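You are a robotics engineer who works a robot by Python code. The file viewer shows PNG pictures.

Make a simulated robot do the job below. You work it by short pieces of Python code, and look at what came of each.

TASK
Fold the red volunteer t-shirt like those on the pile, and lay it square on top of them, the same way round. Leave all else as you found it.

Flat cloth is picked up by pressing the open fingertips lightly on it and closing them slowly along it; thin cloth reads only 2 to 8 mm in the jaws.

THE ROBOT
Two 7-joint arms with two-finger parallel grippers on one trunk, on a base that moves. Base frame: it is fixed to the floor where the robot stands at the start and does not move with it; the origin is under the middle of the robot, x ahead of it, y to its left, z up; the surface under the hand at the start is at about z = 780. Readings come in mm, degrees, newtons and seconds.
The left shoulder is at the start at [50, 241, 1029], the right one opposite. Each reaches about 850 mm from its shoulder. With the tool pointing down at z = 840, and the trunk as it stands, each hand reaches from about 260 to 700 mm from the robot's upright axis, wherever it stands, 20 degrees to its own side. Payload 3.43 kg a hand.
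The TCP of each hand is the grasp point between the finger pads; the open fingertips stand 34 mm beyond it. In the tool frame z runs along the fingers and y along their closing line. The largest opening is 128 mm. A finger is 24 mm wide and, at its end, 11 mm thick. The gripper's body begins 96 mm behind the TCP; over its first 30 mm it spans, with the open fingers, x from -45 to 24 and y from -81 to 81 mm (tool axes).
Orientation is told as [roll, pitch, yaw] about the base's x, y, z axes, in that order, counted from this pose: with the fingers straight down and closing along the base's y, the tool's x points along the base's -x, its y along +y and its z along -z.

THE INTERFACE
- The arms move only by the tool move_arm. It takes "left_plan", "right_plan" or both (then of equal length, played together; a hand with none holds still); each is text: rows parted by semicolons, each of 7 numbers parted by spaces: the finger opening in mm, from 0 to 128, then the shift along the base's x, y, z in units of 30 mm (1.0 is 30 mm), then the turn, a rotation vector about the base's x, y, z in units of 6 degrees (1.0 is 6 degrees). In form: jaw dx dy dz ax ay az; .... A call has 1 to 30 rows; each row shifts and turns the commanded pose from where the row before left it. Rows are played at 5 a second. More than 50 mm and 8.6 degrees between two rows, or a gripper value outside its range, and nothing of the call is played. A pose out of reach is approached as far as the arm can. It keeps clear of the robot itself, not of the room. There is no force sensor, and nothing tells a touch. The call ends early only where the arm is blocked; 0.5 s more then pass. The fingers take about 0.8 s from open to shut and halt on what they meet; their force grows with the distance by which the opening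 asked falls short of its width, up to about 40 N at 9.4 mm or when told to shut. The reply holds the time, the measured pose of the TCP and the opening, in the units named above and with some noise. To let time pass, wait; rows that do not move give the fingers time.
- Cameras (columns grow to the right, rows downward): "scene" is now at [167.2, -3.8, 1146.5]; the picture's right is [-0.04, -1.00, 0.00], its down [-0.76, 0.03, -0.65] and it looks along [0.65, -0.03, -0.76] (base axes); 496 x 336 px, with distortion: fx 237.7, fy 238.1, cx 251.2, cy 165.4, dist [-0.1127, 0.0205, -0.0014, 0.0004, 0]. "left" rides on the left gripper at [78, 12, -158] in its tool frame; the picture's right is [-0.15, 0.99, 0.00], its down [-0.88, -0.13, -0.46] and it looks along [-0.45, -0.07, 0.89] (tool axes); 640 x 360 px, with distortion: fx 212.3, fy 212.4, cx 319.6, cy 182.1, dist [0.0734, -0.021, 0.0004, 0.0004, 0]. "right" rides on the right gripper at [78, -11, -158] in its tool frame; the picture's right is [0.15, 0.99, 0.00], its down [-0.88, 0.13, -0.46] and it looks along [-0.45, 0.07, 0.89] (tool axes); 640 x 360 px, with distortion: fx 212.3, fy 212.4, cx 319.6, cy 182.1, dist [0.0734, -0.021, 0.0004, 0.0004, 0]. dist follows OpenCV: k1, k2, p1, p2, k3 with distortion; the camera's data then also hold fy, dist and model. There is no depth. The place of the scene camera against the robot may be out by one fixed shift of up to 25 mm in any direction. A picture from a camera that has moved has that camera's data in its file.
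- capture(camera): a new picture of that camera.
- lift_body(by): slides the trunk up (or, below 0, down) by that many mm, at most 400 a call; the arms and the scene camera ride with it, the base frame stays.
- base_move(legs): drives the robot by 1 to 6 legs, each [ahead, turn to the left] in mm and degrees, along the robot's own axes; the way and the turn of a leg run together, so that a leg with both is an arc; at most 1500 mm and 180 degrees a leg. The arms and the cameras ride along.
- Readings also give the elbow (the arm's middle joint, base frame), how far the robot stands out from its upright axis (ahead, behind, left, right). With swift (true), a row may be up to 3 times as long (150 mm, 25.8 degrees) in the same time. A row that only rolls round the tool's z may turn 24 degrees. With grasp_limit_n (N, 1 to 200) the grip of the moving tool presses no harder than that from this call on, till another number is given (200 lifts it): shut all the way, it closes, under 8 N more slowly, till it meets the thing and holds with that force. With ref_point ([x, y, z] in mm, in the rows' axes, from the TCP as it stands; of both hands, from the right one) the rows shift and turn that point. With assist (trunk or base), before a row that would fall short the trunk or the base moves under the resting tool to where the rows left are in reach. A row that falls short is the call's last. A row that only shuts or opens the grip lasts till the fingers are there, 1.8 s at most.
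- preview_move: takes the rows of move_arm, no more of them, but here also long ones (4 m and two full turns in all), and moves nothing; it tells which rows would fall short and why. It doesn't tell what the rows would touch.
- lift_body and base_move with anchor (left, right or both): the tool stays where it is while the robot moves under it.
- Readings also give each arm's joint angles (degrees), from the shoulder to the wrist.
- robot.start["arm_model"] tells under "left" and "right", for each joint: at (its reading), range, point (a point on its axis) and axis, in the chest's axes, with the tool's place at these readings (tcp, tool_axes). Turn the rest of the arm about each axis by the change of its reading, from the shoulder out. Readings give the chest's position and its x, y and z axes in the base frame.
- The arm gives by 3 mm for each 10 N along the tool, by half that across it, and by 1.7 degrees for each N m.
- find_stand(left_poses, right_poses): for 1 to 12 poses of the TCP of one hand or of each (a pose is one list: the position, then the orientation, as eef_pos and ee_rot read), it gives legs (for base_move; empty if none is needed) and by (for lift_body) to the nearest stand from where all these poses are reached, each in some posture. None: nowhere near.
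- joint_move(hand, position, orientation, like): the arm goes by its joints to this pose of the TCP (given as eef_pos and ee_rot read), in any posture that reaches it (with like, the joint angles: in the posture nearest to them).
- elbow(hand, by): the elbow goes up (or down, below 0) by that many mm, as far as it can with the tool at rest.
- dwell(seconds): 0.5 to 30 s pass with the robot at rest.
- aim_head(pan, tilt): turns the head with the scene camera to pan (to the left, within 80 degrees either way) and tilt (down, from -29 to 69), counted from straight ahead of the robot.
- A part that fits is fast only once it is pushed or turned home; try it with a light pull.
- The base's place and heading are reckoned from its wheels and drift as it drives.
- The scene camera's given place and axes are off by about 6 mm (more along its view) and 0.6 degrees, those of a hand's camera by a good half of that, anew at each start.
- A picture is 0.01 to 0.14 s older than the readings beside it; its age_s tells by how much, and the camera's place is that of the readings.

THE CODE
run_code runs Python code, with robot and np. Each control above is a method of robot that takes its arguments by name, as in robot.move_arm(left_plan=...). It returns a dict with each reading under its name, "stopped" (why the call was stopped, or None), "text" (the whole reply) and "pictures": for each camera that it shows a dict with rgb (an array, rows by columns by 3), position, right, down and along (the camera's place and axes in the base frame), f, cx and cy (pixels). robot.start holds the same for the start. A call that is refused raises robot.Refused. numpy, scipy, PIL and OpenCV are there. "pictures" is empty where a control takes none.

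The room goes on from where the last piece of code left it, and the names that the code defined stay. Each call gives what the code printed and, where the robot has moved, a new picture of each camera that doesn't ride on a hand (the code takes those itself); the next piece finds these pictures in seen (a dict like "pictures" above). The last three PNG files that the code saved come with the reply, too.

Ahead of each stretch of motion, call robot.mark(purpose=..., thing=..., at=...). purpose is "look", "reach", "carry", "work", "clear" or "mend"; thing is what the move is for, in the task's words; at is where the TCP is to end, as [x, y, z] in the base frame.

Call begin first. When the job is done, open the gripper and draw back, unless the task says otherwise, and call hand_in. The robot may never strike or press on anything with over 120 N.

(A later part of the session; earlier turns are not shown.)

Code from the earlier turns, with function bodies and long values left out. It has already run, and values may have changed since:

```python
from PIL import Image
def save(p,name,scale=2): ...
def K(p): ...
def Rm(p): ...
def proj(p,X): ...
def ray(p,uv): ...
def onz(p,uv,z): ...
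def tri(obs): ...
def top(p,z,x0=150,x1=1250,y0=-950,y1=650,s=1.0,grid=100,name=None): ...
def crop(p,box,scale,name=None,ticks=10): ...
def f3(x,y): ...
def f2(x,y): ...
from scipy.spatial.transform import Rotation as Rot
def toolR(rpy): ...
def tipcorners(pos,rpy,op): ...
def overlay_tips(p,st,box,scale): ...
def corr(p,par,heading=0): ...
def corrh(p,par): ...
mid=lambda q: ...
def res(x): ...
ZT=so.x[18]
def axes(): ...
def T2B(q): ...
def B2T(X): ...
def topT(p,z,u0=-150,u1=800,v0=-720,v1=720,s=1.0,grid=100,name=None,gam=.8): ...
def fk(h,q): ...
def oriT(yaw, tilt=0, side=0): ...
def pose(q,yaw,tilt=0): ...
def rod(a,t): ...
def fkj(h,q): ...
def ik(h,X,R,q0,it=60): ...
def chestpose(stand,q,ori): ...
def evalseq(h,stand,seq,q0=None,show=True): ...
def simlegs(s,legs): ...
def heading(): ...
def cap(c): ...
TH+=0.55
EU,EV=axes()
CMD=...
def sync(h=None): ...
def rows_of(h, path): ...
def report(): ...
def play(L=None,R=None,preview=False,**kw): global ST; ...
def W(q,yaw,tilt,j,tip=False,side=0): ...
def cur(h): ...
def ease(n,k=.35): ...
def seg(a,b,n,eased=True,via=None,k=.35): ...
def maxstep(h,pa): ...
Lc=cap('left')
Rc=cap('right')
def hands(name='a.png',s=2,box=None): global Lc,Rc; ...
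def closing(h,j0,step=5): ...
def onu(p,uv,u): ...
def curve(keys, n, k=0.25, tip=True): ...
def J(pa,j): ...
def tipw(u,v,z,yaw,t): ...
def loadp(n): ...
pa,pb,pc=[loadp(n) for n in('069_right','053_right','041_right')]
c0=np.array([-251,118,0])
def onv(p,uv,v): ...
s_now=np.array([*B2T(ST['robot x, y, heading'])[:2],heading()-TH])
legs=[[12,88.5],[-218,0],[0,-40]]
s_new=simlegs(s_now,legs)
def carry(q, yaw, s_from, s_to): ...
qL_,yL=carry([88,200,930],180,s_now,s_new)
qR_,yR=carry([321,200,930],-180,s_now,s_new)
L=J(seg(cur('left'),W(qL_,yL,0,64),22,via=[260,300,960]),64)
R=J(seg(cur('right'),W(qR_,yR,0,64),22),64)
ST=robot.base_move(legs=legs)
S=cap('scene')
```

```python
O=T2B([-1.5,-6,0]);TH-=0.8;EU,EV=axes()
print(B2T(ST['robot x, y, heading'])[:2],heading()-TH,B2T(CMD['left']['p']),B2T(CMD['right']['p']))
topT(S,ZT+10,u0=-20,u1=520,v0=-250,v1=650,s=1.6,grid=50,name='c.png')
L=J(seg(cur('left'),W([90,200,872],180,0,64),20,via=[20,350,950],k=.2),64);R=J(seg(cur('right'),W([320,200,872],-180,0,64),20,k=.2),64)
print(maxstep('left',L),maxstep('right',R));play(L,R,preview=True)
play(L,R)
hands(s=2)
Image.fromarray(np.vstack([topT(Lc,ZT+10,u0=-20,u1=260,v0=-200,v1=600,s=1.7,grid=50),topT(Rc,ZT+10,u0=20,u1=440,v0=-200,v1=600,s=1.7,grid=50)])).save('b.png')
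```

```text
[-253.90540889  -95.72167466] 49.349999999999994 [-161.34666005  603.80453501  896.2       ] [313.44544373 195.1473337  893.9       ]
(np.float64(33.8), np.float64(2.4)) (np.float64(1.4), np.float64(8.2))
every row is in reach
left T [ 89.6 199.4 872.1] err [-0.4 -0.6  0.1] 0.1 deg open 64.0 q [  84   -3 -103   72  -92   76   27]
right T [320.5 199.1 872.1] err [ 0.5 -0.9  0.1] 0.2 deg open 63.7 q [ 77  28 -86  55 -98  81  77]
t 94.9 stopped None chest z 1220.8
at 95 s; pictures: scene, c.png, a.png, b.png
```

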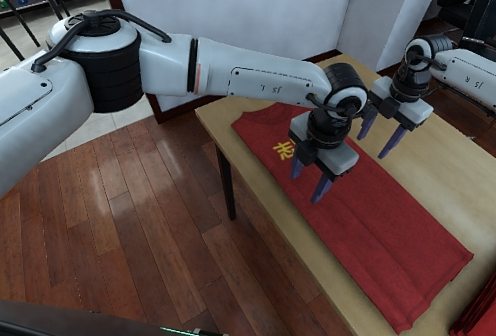

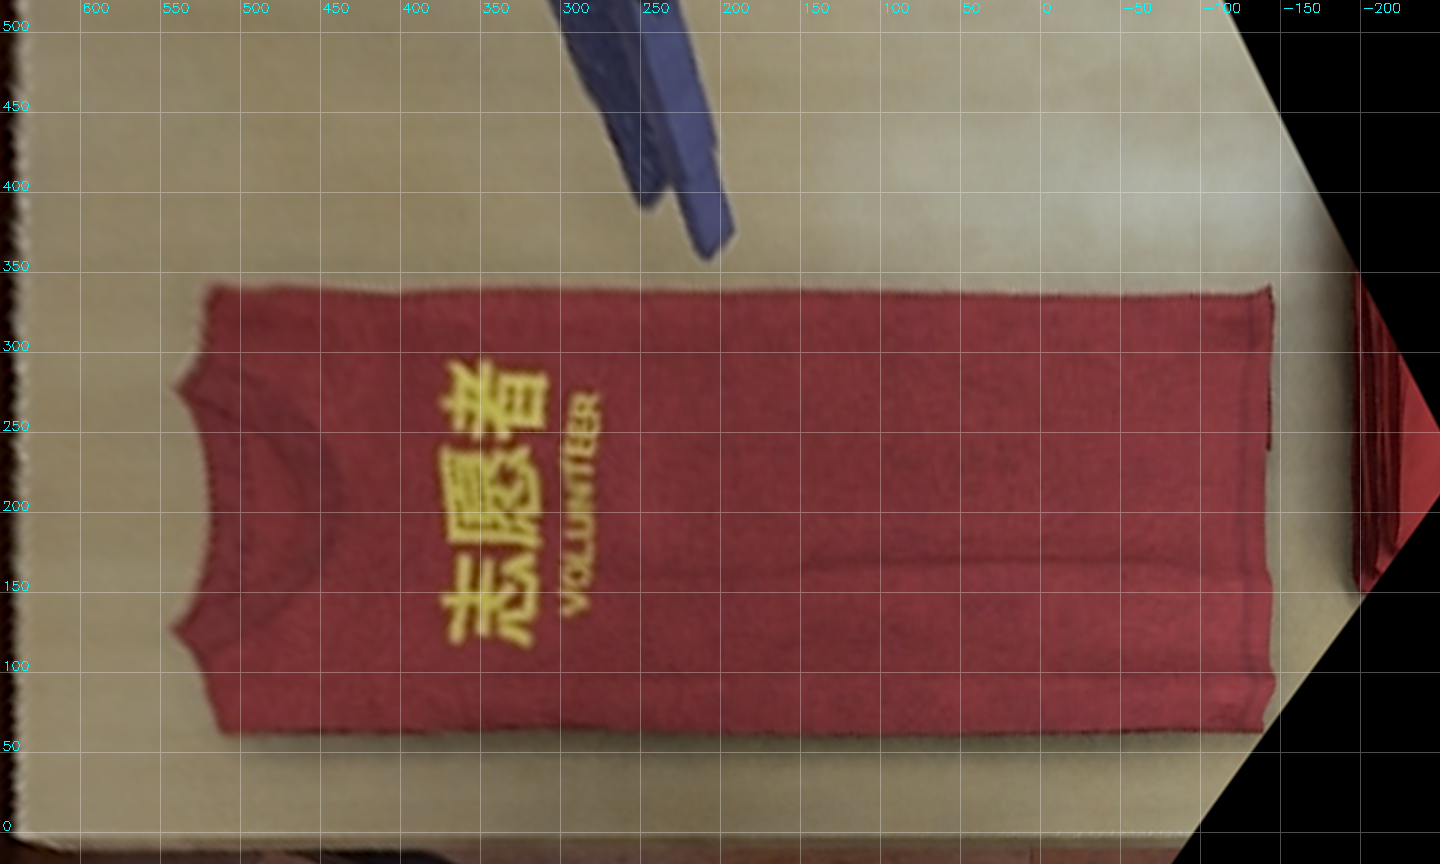

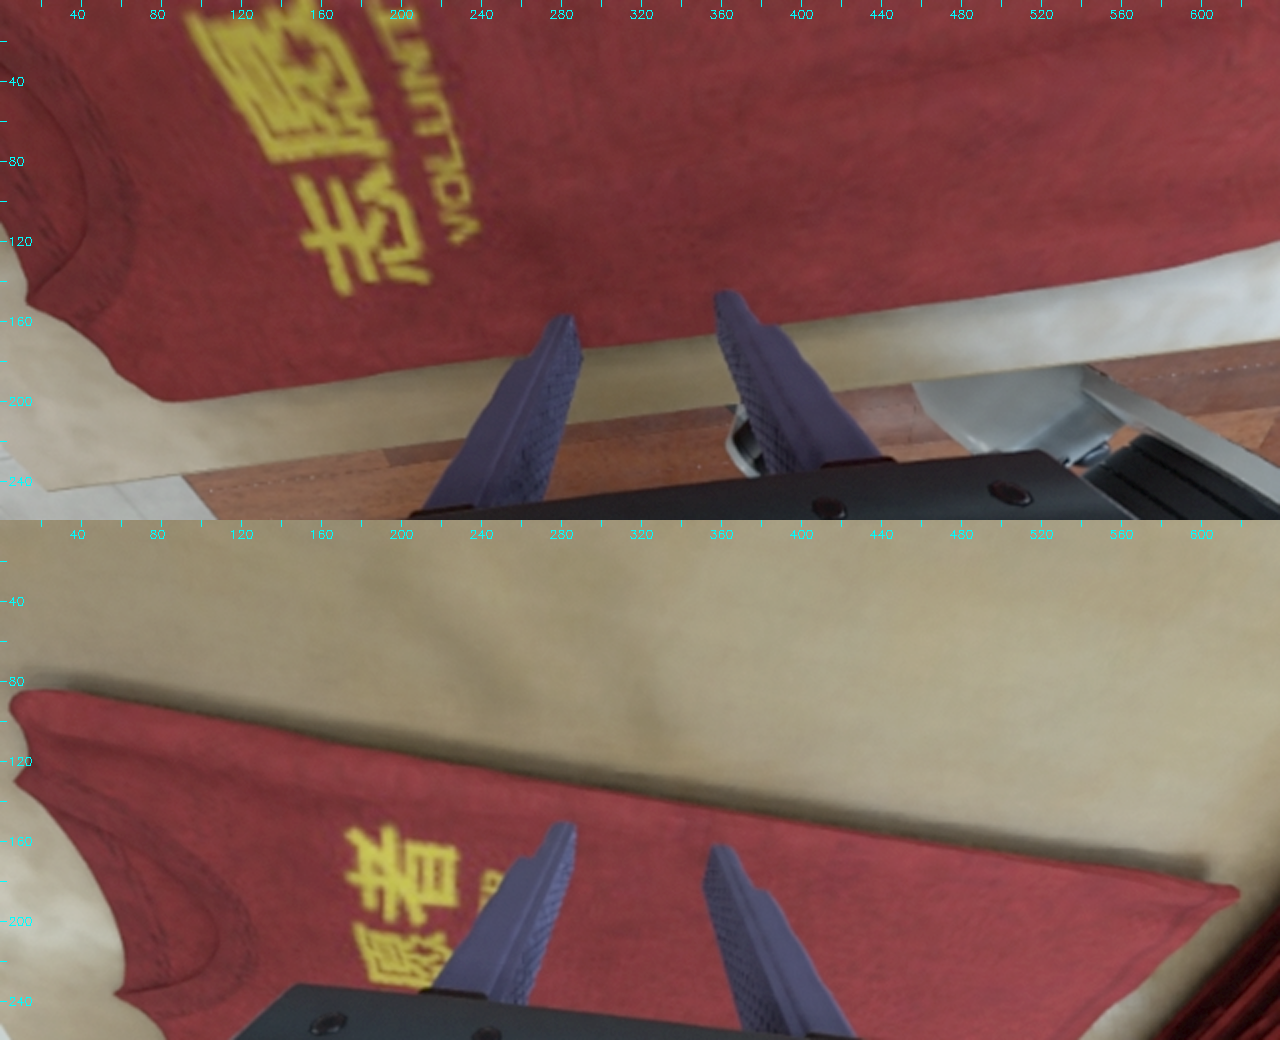

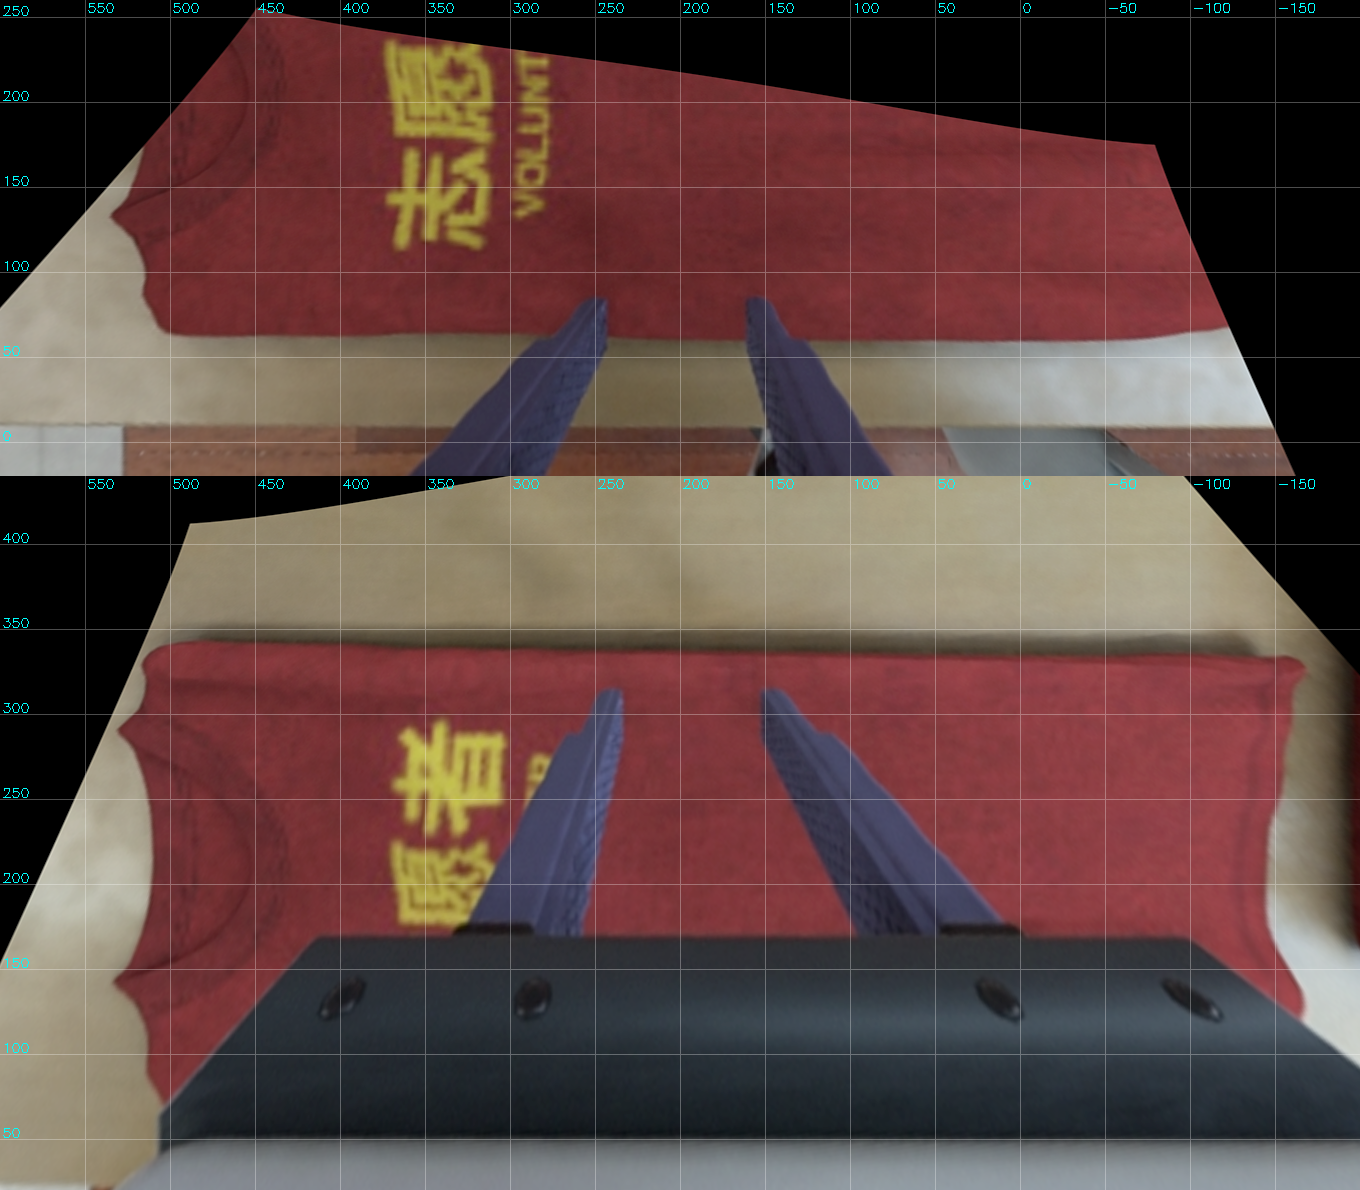

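```python
L=J(seg(cur('left'),W([87,196,816],180,0,64),7),64);R=J(seg(cur('right'),W([315,196,816],-180,0,64),7),64)
play(L,R)
hands('b.png',s=2)
```

```text
left T [ 87.  195.  819.1] err [-0.  -1.   3.1] 0.2 deg open 64.0 q [  78   -5 -106   68  -96   71   26]
right T [316.2 196.2 818.9] err [1.2 0.2 2.9] 0.3 deg open 63.6 q [ 72  26 -88  52 -99  76  76]
t 96.7 stopped None chest z 1219.3
at 97 s; pictures: scene, b.png
```

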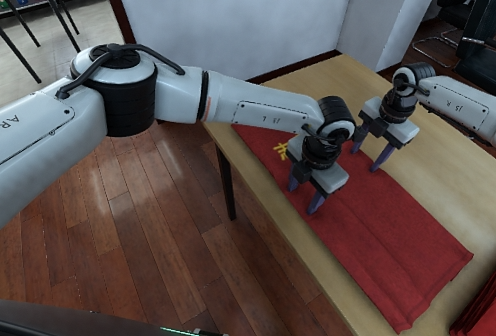

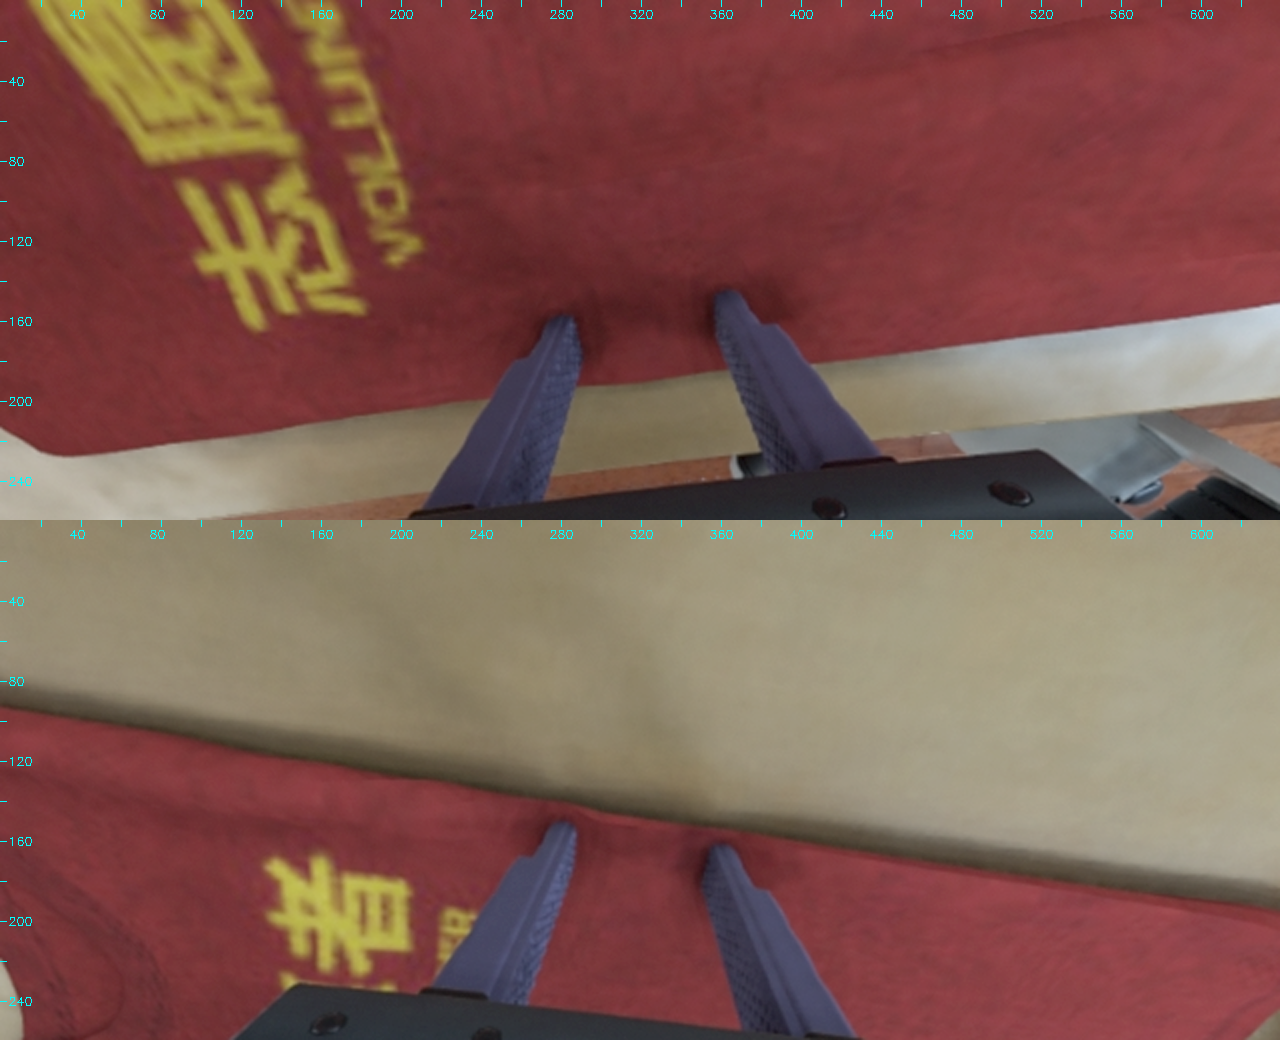

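```python
js=[59,54,49,44,39,34,29,24,19,14,9,4,0,0,0];vs=[196.3,198.5,201,203.5,206,208.5,211,213.5,216,218.5,221,222.5,223.5,224,224.4]
play([W([87,v,816],180,0,j) for v,j in zip(vs,js)],[W([315,v,816],-180,0,j) for v,j in zip(vs,js)])
hands('a.png',s=2);S=cap('scene');crop(S,(220,80,496,336),4,'b.png')
```

```text
left T [ 85.9 221.9 818.6] err [-1.1 -2.5  2.6] 0.6 deg open 8.5 q [  78   -2 -106   66  -95   71   21]
right T [317.2 222.2 819.6] err [ 2.2 -2.2  3.6] 0.5 deg open 6.7 q [ 73  18 -87  39 -99  76  72]
t 105.5 stopped None chest z 1219.1
at 106 s; pictures: scene, a.png, b.png
```

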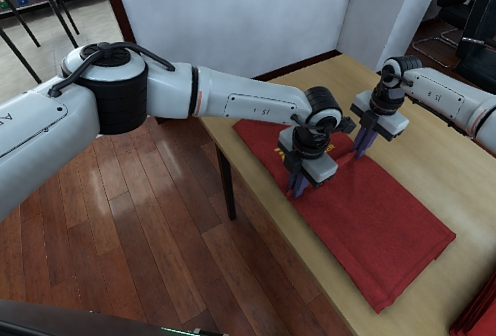

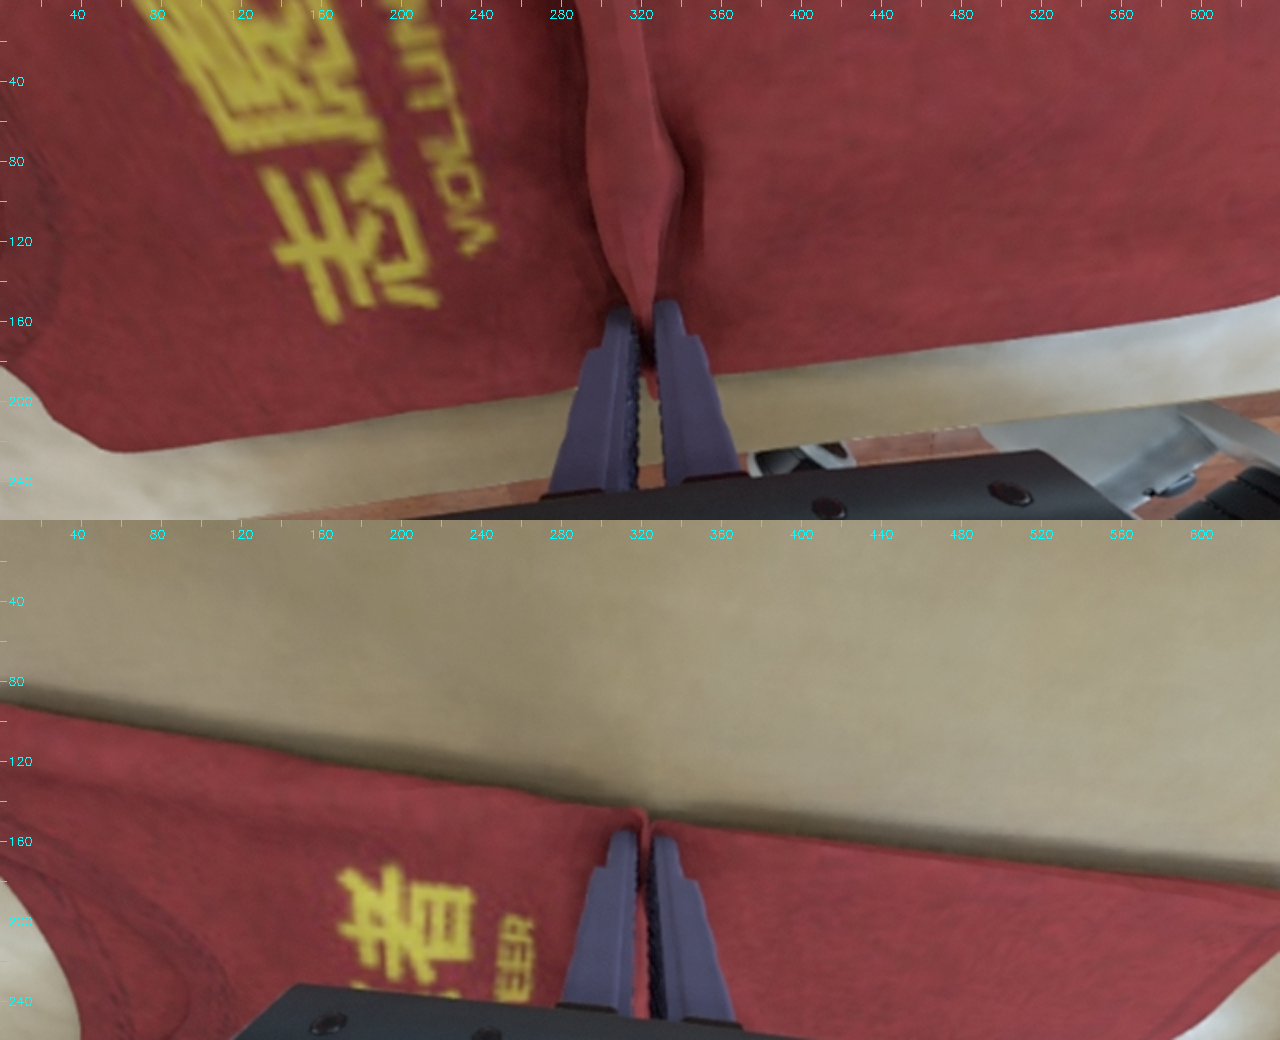

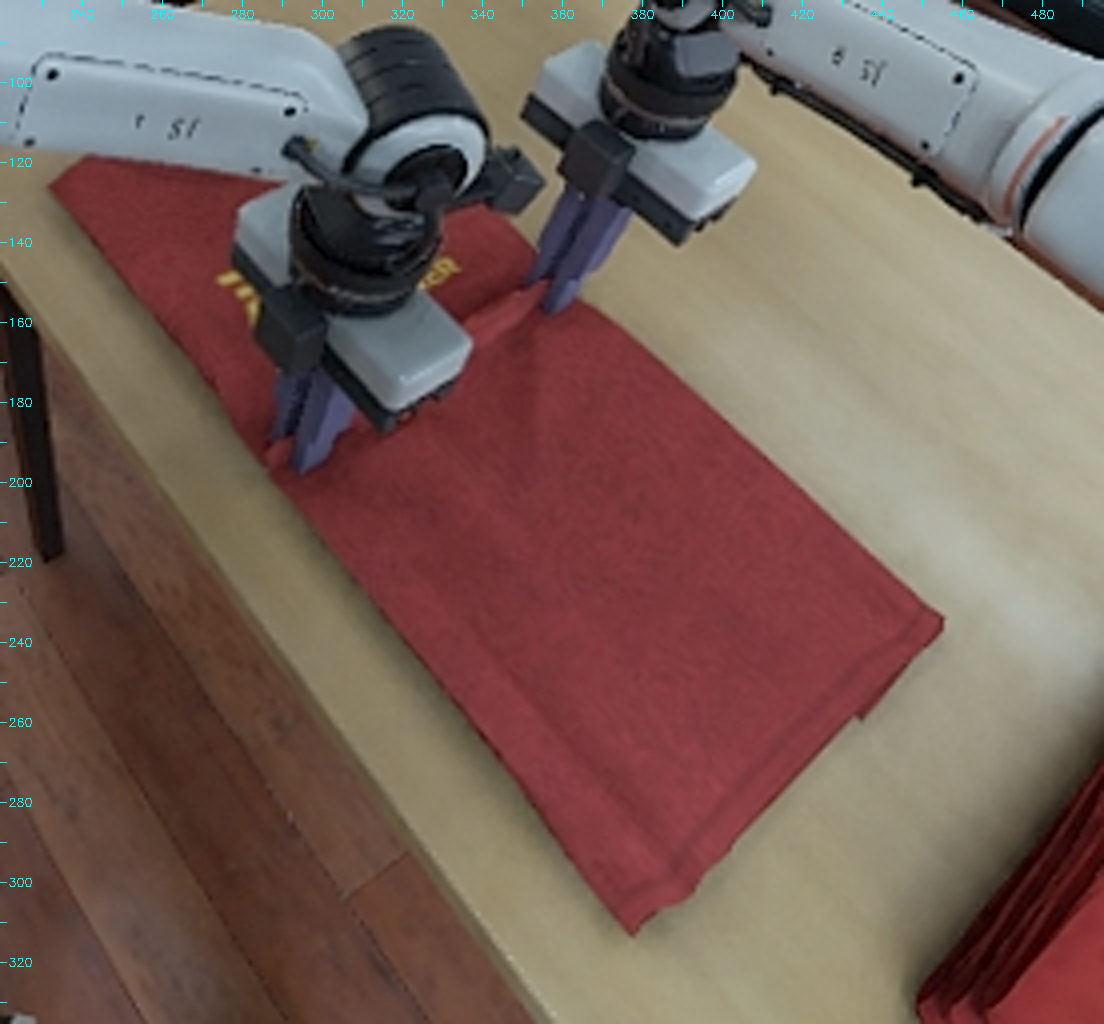

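```python
robot.mark(purpose='work',thing='fold the red t-shirt in half by lifting its middle',at=[float(x) for x in T2B([87,175,1222]).round()])
prof=[(224.4,782,0),(230,830,.5),(236,920,1),(232,1020,1),(215,1110,1),(175,1188,1)]
L=curve([(87-1.5*s,v,z,180,0,0) for v,z,s in prof],26,k=.2);R=curve([(315+1.5*s,v,z,-180,0,0) for v,z,s in prof],26,k=.2)
print(maxstep('left',L));play(L,R,preview=True)
```

```text
(np.float64(19.1), np.float64(0.0))
every row is in reach
at 106 s; pictures: scene
```

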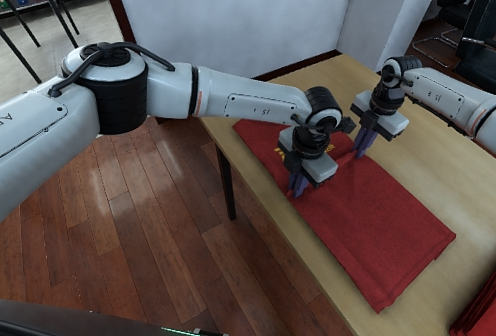

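```python
play(L,R)
hands('a.png',s=2);S=cap('scene');crop(S,(150,0,496,300),4,'b.png')
```

```text
left T [  85.6  175.6 1222.3] err [0.1 0.6 0.3] 0.4 deg open 8.5 q [119  -7 -85  60 -65 105  22]
right T [ 316.7  175.9 1223.1] err [0.2 0.9 1.1] 0.3 deg open 6.6 q [115  24 -93  46 -78 111  73]
t 111.5 stopped None chest z 1222.2
at 113 s; pictures: scene, a.png, b.png
```

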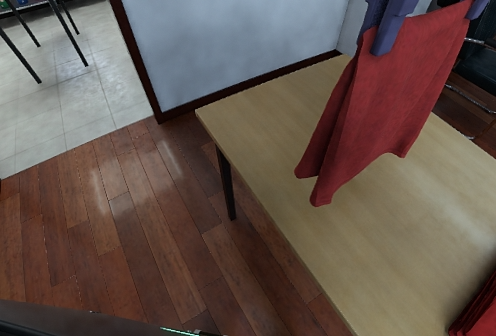

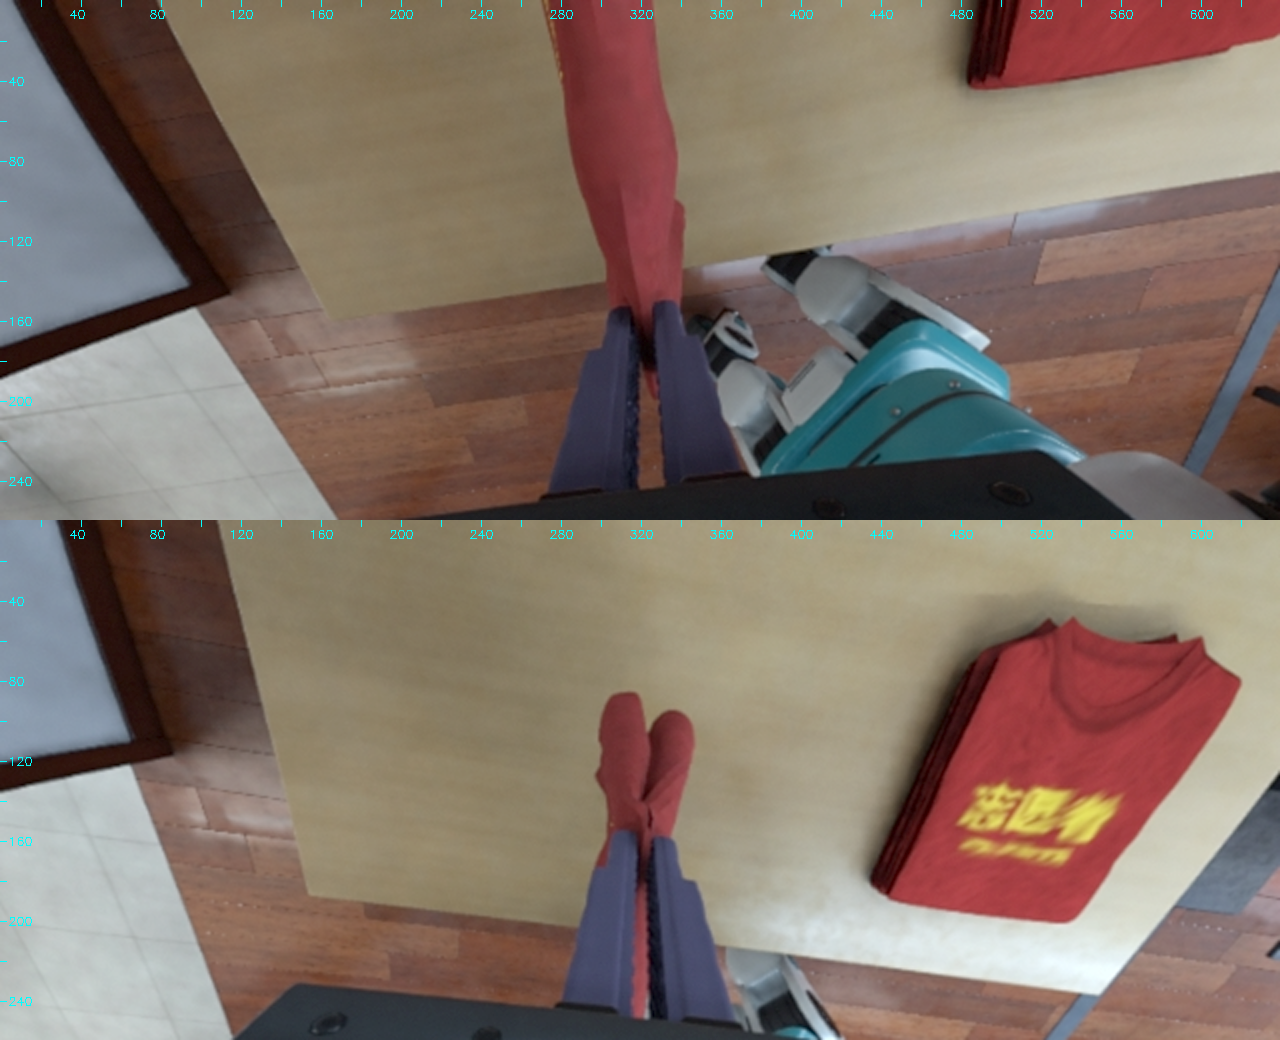

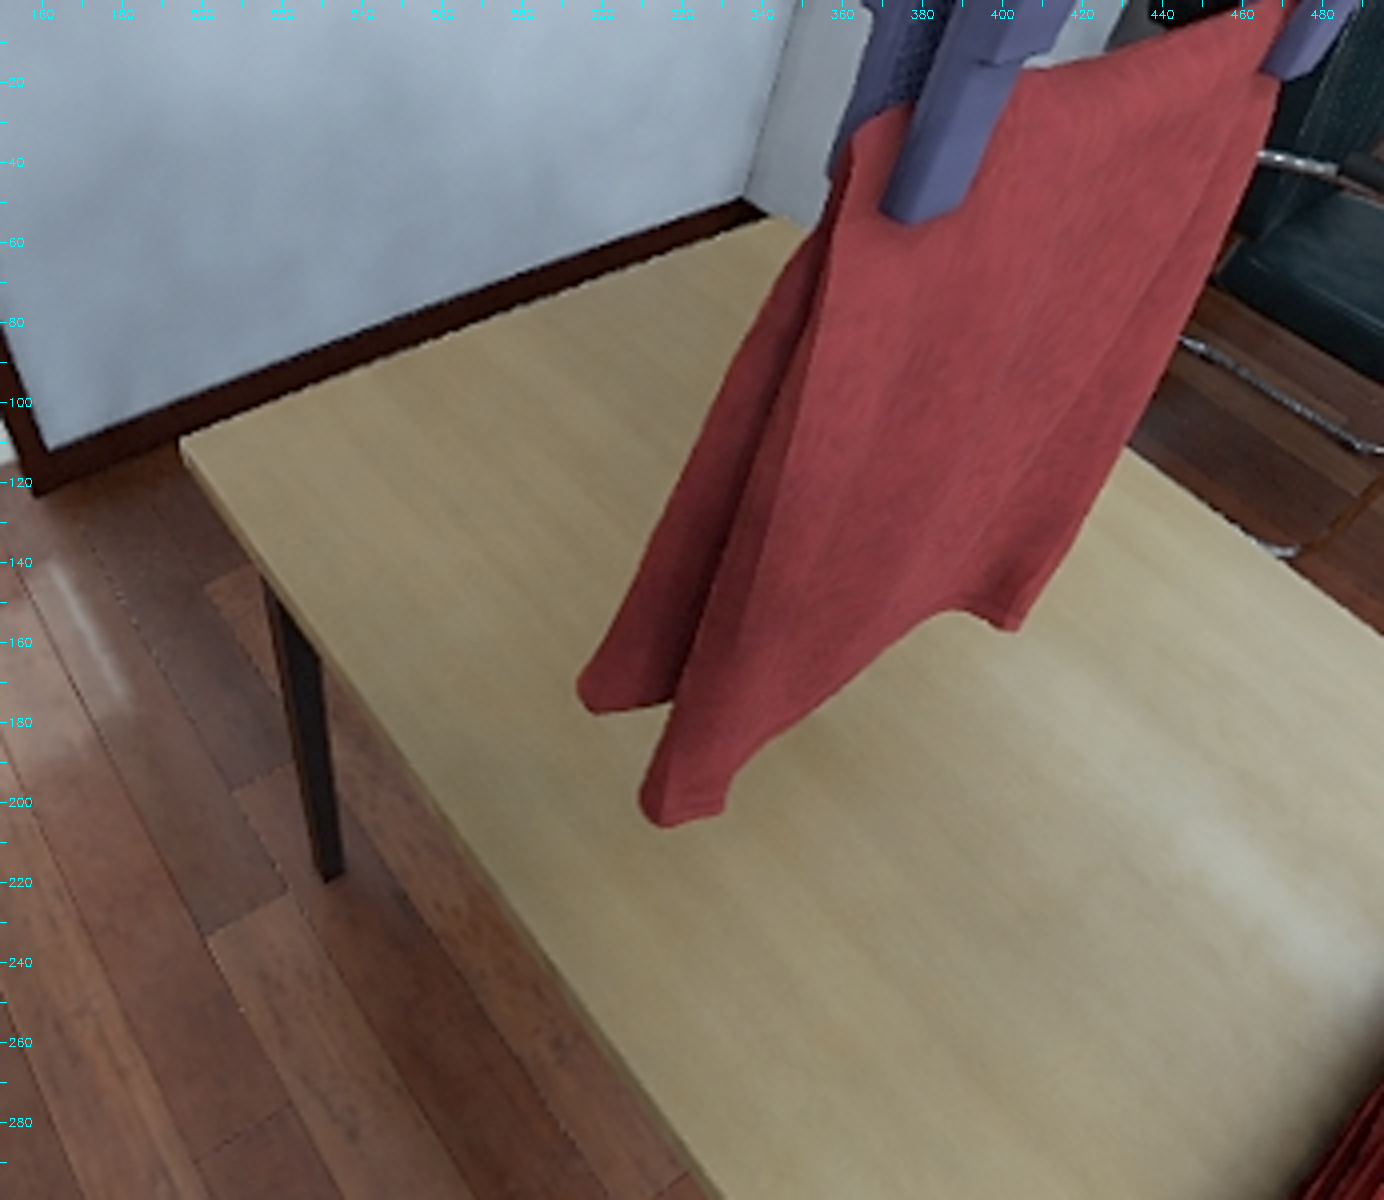

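```python
print('hem',onv(S,(316,206),150).round(),onv(S,(403,157),145).round(),'shoulder',onv(S,(298,178),200).round())
Rpile=Rc
ims=[topT(Rc,z,u0=-30,u1=560,v0=-700,v1=-130,s=1.25,grid=50) for z in(835,781)]
Image.fromarray(np.hstack(ims)).save('a.png')
```

```text
hem [ 81. 150. 840.] [457. 145. 764.] shoulder [ 55. 200. 911.]
at 113 s; pictures: a.png
```

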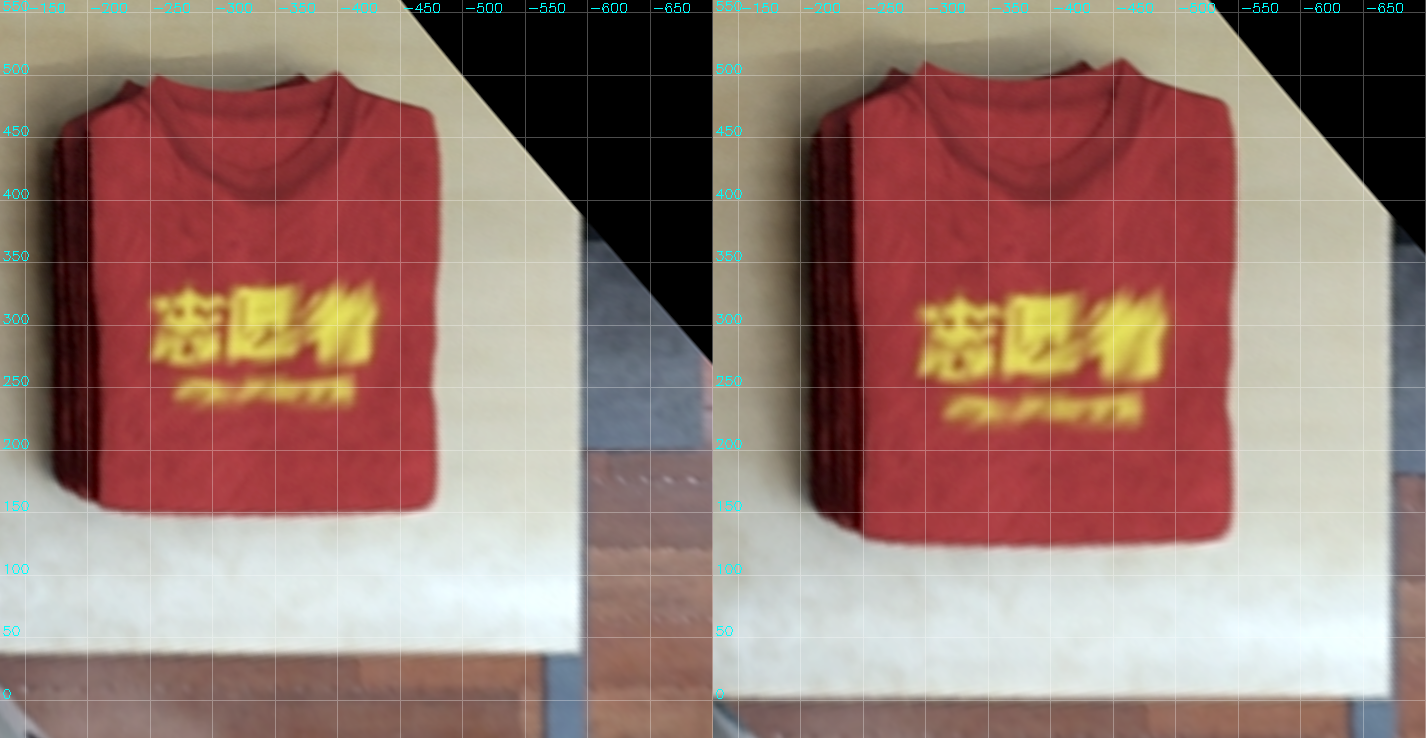

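```python
for n,o in dict(hemfar=[(S,(403,157)),(Rc,(340,97))],hemnear=[(S,(330,202)),(Lc,(340,102))]).items():
    X,e=tri(o);print(n,B2T(X).round(),np.round(e,1))
for z in(850,865,880): print(z,B2T(onz(S,[(403,157),(388,152),(316,206),(330,202),(298,178)],z)).round()[:,:2].tolist(),B2T(onz(Rc,[(338,95),(312,85)],z)).round()[:,:2].tolist())
crop(Rc,(260,60,380,180),8,'a.png')
```

```text
hemfar [356. 130. 853.] [2.9 2.9]
hemnear [ 96. 132. 873.] [0.5 0.5]
850 [[361.0, 127.0], [338.0, 160.0], [76.0, 147.0], [109.0, 138.0], [87.0, 225.0]] [[359.0, 138.0], [370.0, 199.0]]
865 [[344.0, 124.0], [322.0, 156.0], [69.0, 144.0], [100.0, 135.0], [80.0, 219.0]] [[360.0, 139.0], [371.0, 199.0]]
880 [[327.0, 121.0], [306.0, 152.0], [61.0, 140.0], [91.0, 131.0], [72.0, 213.0]] [[361.0, 140.0], [372.0, 199.0]]
at 113 s; pictures: a.png
```

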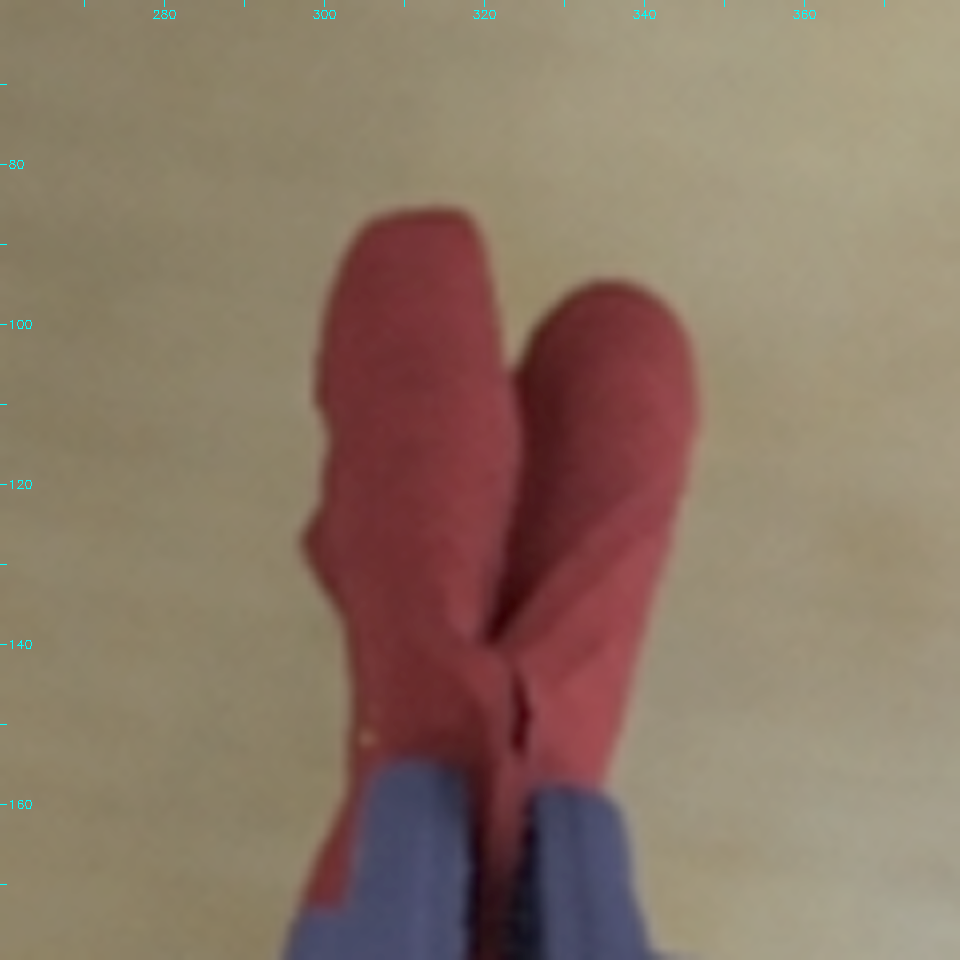

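```python
print('neck tip',B2T(onz(Rc,(297,127),860)).round())
robot.mark(purpose='carry',thing='folded red t-shirt to the pile',at=[float(x) for x in T2B([135,-215,885]).round()])
ST=robot.base_move(legs=[[0,-63.5]]);print(ST['text']);sync();report()
print(B2T(ST['robot x, y, heading'])[:2],heading()-TH)
hands('a.png',s=2);S=cap('scene');save(S,'b.png',3);topT(S,ZT,name='c.png')
```

```text
neck tip [[275. 223. 860.]]
time: 116.2
left_eef_pos: [428.1, -486.1, 1220.8]
left_ee_rot: [0.1, 0.1, 92.9]
left_opening: 8.0
left_joint angles: [118.9, -6.9, -84.8, 59.8, -65.3, 104.9, 21.8]
left_elbow: [505.8, -205.4, 1372.4]
right_eef_pos: [440.8, -716.6, 1223.1]
right_ee_rot: [0.1, 0.1, 93.0]
right_opening: 6.5
right_joint angles: [115.1, 23.9, -92.8, 45.3, -78.5, 111.4, 72.4]
right_elbow: [179.7, -626.2, 1347.0]
trunk travel left (down, up): [-394.0, 7.0]
robot x, y, heading: [140.0, -162.7, -37.7]
stands out: [660.0, 280.0, 298.0, 407.0]
chest position: [142.4, -159.9, 1222.2]
chest axes: [[0.7914, -0.6113, -0.0002], [0.6113, 0.7914, -0.0002], [0.0003, 0.0001, 1.0]]
head pan, tilt: [7.9, 55.0]
left T [ 142.7 -269.3 1220.8] err [0. 0. 0.] 0.0 deg open 8.0 q [119  -7 -85  60 -65 105  22]
right T [ 251.5 -472.9 1223.1] err [0. 0. 0.] 0.0 deg open 6.5 q [115  24 -93  45 -78 111  72]
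t 116.2 stopped None chest z 1222.2
[-254.89838315  -97.61746001] -12.750000000000004
at 118 s; pictures: scene, a.png, b.png, c.png
```

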